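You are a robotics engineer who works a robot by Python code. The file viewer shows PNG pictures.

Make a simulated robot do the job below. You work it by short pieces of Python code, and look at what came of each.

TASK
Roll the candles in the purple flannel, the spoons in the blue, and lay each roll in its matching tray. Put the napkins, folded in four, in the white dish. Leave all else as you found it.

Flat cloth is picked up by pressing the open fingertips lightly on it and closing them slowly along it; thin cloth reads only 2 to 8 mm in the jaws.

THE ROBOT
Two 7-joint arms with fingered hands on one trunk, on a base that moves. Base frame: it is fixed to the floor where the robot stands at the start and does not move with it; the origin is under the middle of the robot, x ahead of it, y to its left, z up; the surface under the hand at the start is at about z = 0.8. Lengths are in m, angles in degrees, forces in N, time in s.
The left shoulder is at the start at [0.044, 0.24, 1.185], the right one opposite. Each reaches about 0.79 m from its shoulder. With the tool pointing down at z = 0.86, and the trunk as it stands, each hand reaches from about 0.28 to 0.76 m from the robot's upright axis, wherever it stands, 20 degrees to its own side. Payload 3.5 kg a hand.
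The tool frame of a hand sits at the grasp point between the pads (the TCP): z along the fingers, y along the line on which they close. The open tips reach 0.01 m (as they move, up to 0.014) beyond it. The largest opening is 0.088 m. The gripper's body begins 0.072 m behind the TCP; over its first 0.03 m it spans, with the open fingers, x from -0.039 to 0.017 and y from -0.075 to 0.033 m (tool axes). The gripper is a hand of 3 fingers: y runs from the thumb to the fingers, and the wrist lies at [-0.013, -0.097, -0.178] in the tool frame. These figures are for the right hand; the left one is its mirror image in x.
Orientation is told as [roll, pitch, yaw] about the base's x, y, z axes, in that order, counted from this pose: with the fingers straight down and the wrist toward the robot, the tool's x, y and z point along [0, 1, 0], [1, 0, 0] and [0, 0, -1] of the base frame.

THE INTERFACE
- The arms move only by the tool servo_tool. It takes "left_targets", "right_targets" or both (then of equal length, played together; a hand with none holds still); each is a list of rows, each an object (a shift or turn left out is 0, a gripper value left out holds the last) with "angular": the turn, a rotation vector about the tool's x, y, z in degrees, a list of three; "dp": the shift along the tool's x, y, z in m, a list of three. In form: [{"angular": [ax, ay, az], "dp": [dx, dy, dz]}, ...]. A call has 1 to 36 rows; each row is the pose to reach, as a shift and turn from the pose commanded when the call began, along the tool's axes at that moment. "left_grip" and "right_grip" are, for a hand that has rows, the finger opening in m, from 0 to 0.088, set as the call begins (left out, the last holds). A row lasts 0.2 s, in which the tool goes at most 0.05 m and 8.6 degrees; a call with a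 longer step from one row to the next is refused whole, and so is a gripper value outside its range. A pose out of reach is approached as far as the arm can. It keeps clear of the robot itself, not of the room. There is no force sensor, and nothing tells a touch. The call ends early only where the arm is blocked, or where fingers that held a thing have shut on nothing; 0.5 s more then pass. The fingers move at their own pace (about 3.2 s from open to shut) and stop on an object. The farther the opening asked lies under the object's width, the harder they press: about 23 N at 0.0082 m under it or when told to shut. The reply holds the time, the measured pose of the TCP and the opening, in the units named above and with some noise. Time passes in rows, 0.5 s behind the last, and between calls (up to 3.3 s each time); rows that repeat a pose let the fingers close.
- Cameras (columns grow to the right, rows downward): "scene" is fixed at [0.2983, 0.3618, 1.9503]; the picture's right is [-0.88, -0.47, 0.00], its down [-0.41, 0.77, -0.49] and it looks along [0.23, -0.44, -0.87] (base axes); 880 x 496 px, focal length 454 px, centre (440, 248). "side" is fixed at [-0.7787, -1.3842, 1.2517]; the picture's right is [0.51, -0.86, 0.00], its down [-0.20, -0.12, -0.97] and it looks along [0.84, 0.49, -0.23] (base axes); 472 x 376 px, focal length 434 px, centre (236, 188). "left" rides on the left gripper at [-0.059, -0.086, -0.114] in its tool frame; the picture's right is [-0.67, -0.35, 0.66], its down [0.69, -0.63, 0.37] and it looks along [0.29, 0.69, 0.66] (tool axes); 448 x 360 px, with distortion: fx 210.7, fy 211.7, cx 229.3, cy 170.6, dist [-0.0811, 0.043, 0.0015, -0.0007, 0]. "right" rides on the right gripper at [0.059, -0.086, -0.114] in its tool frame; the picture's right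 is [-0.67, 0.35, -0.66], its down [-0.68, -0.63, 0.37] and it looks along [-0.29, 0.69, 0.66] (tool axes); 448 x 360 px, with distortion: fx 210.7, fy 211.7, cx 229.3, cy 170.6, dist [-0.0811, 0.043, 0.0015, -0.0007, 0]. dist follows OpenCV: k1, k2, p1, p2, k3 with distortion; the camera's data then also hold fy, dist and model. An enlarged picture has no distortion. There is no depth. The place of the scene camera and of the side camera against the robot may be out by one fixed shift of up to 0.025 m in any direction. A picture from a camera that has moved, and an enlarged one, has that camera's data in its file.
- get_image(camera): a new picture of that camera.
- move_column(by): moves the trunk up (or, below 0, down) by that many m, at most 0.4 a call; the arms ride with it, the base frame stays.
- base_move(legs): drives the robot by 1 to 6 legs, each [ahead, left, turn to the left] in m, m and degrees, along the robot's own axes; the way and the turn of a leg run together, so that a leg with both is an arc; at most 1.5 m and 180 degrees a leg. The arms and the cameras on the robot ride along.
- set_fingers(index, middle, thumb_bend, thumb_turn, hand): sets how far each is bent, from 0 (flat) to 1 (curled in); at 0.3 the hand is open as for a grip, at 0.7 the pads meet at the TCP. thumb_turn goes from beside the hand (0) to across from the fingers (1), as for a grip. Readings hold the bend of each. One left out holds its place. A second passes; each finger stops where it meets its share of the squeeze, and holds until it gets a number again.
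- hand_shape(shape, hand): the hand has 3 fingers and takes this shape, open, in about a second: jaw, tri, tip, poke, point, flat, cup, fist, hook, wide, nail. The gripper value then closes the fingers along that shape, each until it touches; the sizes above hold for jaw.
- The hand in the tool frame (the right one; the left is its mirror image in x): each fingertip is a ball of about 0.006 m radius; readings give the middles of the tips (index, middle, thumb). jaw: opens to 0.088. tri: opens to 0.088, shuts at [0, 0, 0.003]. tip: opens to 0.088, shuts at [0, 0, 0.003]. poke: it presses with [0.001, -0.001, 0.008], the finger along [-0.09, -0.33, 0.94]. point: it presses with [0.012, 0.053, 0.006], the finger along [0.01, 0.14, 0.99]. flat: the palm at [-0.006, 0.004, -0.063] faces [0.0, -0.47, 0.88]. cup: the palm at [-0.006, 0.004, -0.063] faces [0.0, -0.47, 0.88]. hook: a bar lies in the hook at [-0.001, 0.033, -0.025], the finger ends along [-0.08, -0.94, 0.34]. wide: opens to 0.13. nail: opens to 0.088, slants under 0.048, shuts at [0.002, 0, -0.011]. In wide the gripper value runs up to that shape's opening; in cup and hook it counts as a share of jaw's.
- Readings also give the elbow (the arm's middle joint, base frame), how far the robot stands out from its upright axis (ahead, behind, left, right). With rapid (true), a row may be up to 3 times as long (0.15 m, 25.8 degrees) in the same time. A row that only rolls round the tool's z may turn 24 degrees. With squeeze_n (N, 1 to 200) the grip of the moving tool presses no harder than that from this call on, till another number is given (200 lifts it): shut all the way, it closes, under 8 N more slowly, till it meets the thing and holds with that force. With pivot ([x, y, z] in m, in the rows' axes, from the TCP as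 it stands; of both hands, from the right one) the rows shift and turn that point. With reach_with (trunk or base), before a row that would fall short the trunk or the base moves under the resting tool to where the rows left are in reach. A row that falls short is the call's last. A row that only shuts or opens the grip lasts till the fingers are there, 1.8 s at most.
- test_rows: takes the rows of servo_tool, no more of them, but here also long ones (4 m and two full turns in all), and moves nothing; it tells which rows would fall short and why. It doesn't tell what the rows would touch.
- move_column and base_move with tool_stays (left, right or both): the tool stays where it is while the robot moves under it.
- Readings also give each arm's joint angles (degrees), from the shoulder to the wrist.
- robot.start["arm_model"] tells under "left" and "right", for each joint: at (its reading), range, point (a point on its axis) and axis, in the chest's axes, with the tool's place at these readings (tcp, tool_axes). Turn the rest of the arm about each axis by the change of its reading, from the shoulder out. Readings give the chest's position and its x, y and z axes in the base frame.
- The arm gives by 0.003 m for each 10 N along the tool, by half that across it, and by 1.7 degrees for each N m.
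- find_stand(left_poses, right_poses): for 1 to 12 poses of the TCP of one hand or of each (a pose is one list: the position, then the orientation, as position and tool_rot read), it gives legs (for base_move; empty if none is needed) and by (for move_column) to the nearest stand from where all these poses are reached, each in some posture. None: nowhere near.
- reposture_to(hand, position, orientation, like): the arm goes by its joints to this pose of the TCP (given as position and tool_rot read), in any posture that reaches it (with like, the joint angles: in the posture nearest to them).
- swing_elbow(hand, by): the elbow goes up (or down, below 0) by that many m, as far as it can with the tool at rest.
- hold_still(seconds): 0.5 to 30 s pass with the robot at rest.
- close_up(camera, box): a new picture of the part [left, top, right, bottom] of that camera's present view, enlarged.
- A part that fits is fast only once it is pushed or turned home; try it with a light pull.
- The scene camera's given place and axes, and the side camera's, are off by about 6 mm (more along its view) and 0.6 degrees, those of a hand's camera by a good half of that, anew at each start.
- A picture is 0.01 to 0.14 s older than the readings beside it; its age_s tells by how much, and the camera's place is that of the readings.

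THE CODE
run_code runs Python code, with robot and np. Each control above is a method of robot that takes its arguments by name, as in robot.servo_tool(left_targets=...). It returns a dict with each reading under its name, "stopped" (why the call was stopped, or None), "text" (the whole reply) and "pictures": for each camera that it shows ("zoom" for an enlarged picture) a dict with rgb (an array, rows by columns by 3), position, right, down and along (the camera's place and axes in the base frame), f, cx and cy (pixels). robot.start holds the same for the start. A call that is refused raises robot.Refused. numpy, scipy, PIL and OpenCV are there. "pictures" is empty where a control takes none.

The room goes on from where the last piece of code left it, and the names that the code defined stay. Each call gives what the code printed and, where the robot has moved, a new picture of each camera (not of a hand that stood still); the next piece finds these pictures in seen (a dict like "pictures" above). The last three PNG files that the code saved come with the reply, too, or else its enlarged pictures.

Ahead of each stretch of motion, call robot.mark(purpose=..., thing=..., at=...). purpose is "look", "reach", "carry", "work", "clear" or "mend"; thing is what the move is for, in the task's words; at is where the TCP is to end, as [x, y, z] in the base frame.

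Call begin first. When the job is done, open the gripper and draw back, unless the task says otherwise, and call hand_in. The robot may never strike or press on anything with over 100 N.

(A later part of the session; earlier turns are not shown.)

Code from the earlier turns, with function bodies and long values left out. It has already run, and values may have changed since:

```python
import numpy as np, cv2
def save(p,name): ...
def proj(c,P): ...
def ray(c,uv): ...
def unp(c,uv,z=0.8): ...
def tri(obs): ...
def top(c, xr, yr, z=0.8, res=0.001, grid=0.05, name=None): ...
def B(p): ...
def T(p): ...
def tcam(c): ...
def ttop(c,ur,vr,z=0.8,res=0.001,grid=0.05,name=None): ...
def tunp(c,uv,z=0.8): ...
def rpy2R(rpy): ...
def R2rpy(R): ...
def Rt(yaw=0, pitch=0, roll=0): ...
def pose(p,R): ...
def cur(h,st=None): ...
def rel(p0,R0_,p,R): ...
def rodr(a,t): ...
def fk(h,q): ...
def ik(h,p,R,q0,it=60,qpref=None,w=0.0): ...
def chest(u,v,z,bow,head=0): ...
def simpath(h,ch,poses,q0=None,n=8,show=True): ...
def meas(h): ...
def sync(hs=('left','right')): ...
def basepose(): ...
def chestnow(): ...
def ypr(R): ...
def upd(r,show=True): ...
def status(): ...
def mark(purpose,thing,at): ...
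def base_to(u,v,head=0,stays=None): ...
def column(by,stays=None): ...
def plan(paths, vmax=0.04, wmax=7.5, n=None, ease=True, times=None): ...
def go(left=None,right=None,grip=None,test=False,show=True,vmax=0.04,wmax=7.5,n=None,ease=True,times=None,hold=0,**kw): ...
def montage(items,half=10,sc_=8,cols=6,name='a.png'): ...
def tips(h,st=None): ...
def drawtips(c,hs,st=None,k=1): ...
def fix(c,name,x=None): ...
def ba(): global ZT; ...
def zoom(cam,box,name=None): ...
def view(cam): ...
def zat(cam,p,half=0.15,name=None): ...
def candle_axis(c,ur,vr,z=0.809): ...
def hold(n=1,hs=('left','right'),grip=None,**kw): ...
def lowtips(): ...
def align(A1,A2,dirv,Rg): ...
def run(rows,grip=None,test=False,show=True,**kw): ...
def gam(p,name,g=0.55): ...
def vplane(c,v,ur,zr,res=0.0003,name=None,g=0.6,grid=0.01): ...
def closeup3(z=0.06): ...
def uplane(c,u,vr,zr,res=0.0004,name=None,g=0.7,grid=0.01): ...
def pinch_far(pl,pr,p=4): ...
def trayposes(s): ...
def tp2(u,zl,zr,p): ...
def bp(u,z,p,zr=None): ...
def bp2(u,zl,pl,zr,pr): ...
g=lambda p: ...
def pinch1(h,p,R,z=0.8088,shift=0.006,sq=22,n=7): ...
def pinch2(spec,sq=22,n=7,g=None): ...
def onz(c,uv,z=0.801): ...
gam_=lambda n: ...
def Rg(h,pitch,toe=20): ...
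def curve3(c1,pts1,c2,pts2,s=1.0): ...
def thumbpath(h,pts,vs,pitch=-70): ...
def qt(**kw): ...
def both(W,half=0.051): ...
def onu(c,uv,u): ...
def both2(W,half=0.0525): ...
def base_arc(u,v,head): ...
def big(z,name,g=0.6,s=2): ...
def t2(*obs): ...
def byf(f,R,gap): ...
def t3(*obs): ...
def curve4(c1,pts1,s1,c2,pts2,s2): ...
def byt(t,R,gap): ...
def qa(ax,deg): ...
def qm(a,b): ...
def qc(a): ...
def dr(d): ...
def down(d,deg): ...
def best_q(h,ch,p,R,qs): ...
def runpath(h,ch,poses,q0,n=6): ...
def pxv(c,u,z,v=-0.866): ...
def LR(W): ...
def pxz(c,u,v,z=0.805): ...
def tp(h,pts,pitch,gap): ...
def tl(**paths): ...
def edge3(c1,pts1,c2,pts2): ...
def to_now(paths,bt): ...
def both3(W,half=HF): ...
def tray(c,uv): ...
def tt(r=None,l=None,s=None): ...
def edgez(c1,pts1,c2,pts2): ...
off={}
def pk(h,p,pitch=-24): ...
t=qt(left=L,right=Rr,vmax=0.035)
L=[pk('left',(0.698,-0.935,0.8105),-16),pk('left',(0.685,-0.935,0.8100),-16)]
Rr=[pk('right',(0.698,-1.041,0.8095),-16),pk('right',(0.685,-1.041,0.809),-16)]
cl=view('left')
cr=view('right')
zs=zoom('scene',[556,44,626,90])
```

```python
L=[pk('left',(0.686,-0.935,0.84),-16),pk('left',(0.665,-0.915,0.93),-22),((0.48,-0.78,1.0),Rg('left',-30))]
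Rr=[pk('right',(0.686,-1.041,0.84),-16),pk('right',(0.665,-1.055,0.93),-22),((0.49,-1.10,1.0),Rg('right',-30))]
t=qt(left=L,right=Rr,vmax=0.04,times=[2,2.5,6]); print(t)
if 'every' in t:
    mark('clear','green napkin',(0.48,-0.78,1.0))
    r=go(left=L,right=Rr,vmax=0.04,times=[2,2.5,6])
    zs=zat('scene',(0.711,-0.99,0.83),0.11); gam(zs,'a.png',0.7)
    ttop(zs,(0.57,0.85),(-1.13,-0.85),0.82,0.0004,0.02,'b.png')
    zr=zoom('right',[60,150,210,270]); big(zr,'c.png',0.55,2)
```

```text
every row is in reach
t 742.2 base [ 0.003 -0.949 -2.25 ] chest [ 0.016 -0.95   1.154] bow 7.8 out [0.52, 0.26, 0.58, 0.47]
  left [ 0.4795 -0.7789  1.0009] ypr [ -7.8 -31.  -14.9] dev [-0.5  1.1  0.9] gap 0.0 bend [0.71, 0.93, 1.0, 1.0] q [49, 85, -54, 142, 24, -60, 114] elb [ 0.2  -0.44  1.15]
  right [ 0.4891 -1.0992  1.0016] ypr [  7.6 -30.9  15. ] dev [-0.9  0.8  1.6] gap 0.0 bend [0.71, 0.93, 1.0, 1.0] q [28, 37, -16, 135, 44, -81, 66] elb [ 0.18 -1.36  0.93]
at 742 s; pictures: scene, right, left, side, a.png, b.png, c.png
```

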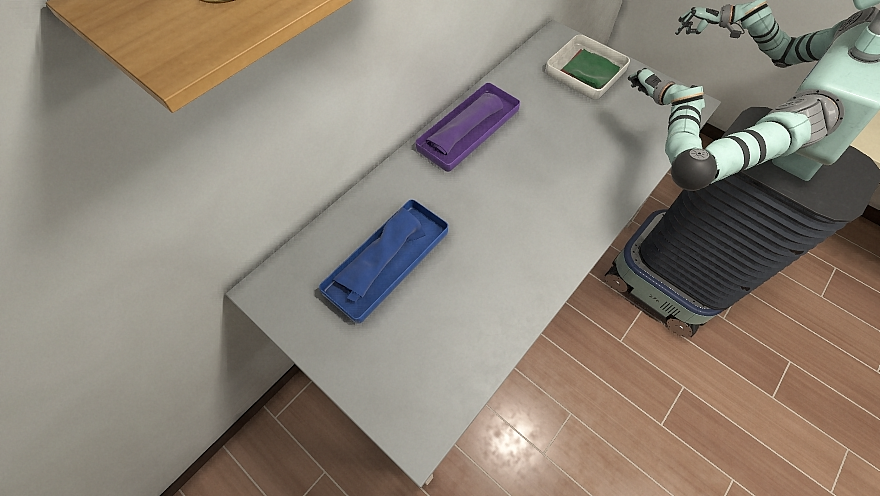

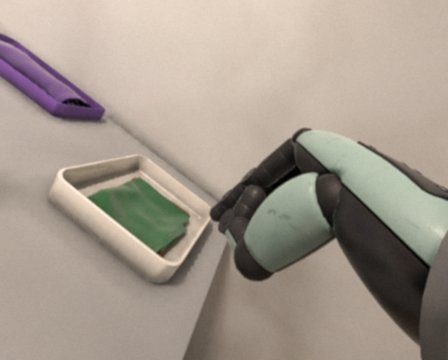

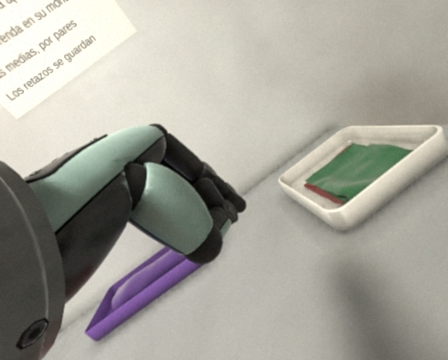

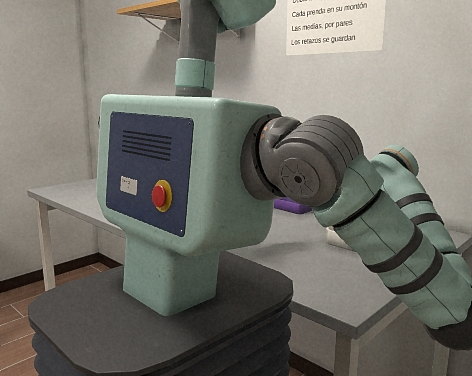

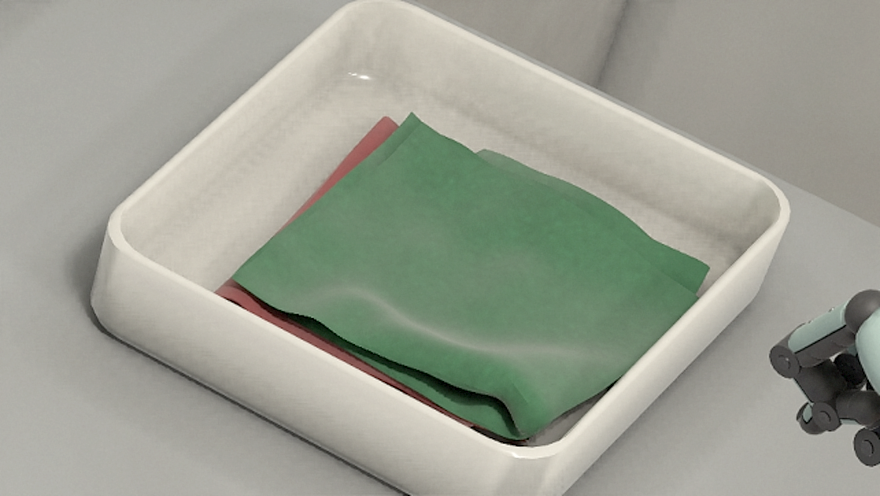

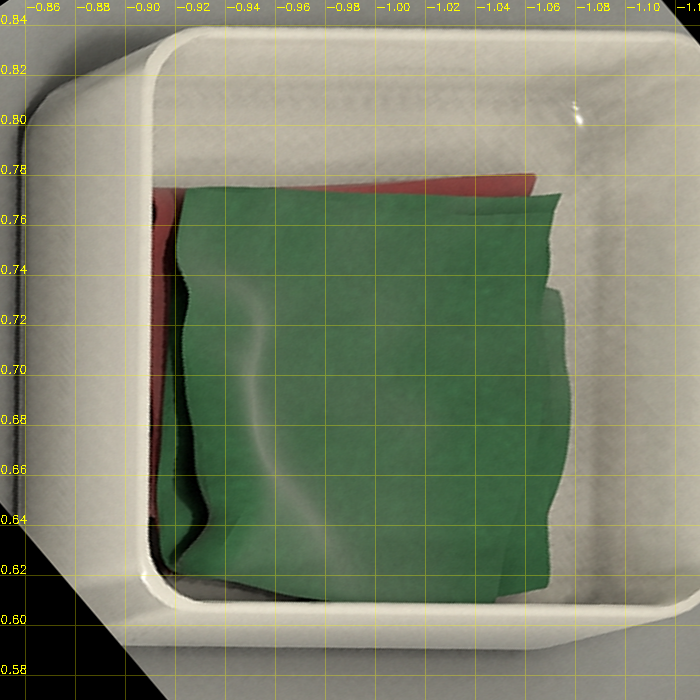

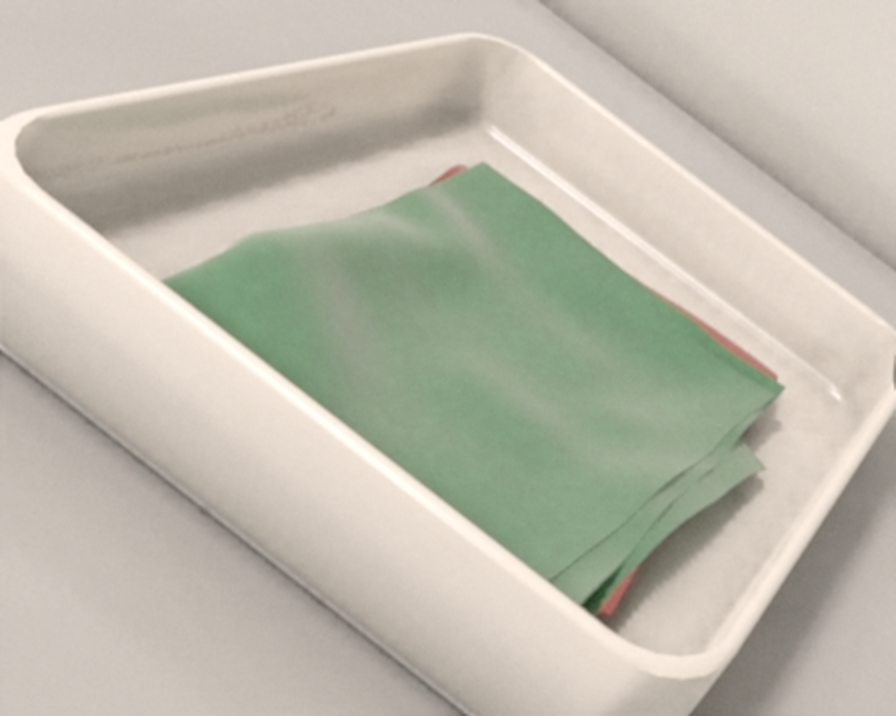

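```python
mark('clear','green napkin',(0.48,-0.78,1.0))
for h in('left','right'):
    r=robot.hand_shape(shape='jaw',hand=h); upd(r,False)
status()
z1=zat('scene',(0.865,-0.485,0.83),0.14); gam(z1,'a.png',0.6)
z2=zat('scene',(0.725,0.06,0.83),0.17); gam(z2,'b.png',0.55)
z3=zoom('right',[0,25,130,130]); big(z3,'c.png',0.5,2)
```

```text
t 744.1 base [ 0.003 -0.949 -2.25 ] chest [ 0.016 -0.95   1.154] bow 7.8 out [0.54, 0.26, 0.58, 0.47]
  left [ 0.4795 -0.7789  1.0007] ypr [ -7.7 -30.9 -14.9] dev [-0.5  1.1  0.7] gap 0.0874 bend [0.3, 0.3, 0.33, 0.98] q [49, 85, -54, 142, 24, -60, 114] elb [ 0.2  -0.44  1.15]
  right [ 0.4891 -1.0985  1.0011] ypr [  7.6 -30.8  15. ] dev [-0.9  1.5  1.1] gap 0.0798 bend [0.31, 0.36, 0.33, 1.0] q [28, 37, -17, 135, 44, -81, 66] elb [ 0.18 -1.36  0.93]
at 744 s; pictures: scene, right, left, side, a.png, b.png, c.png
```

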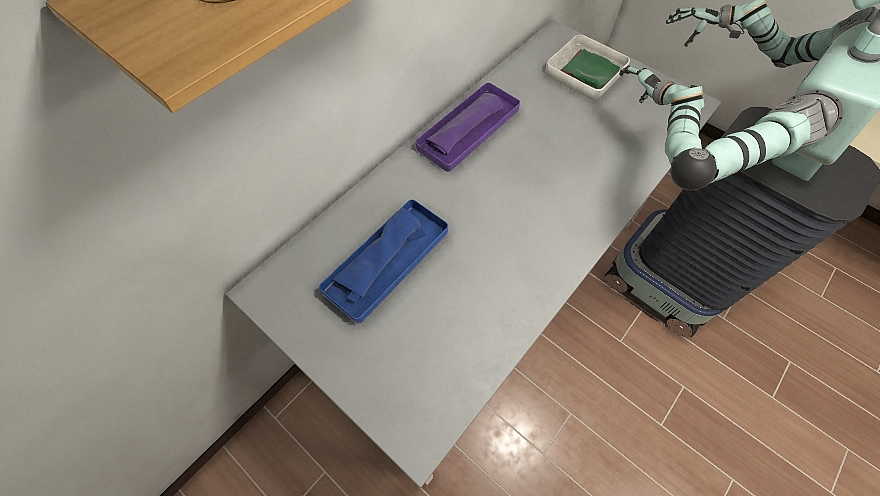

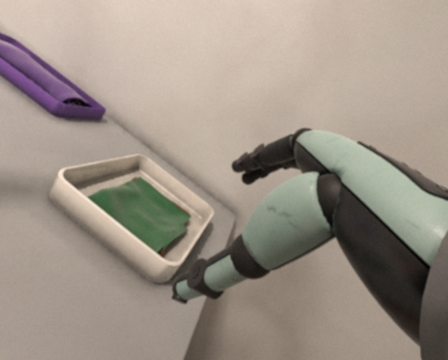

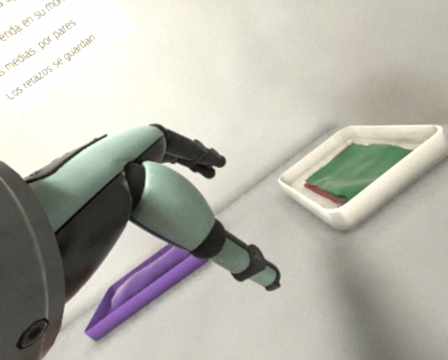

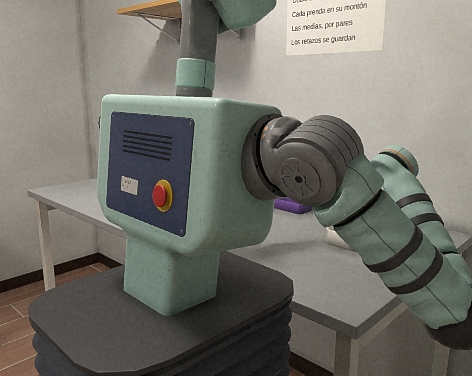

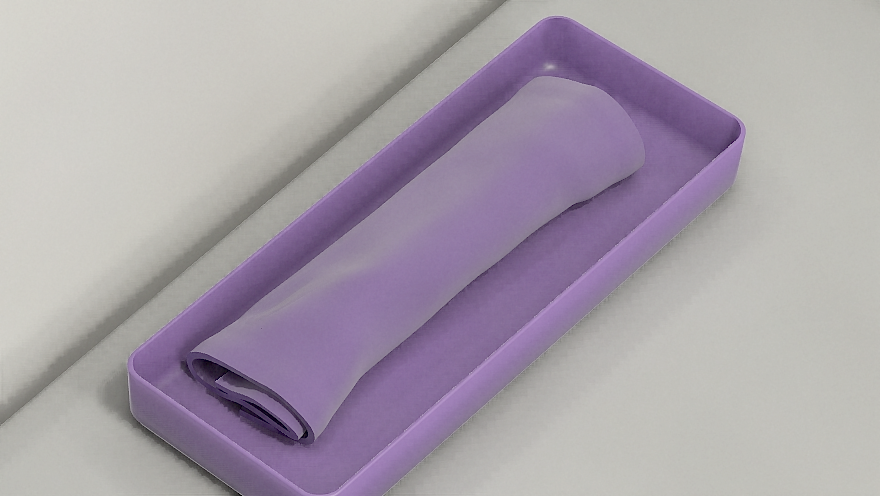

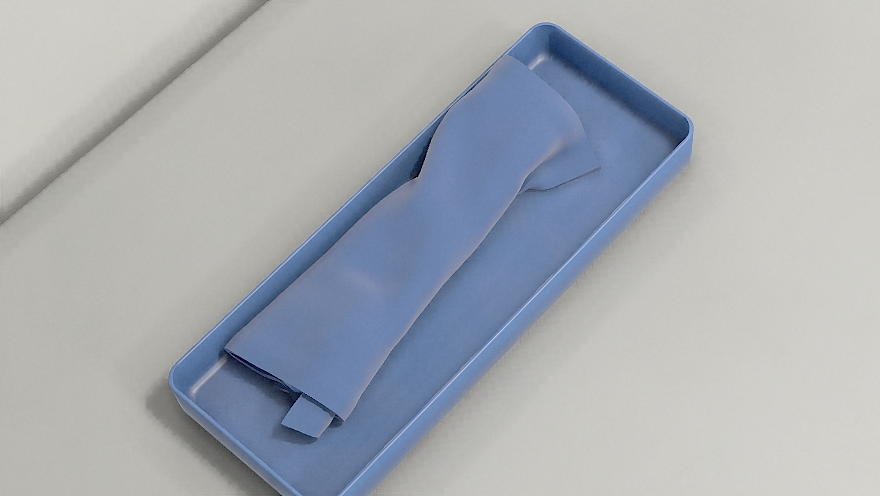

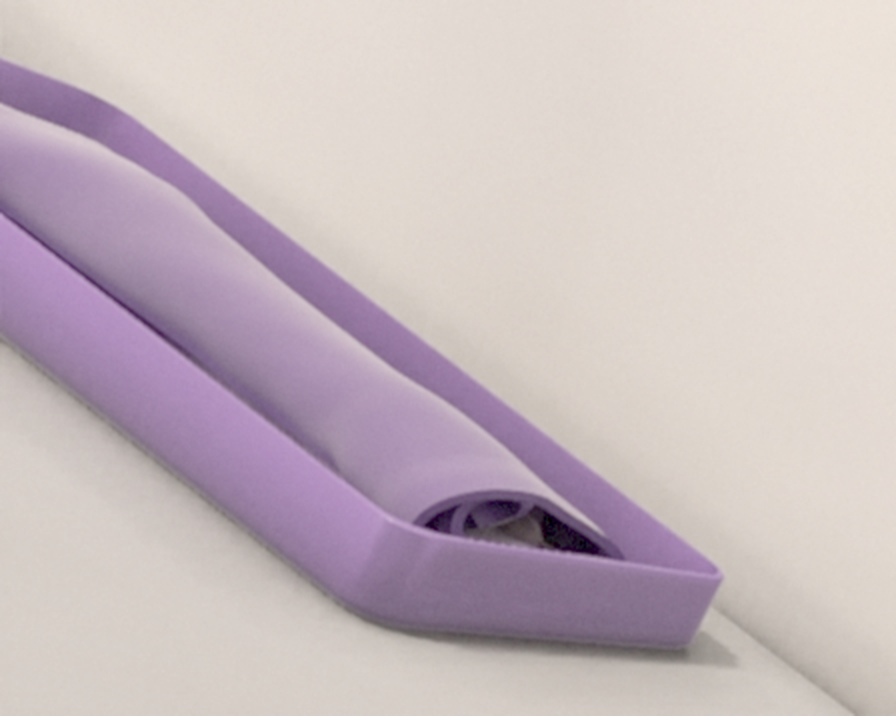

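Request:
hand_in()

```text
Handed in.
```

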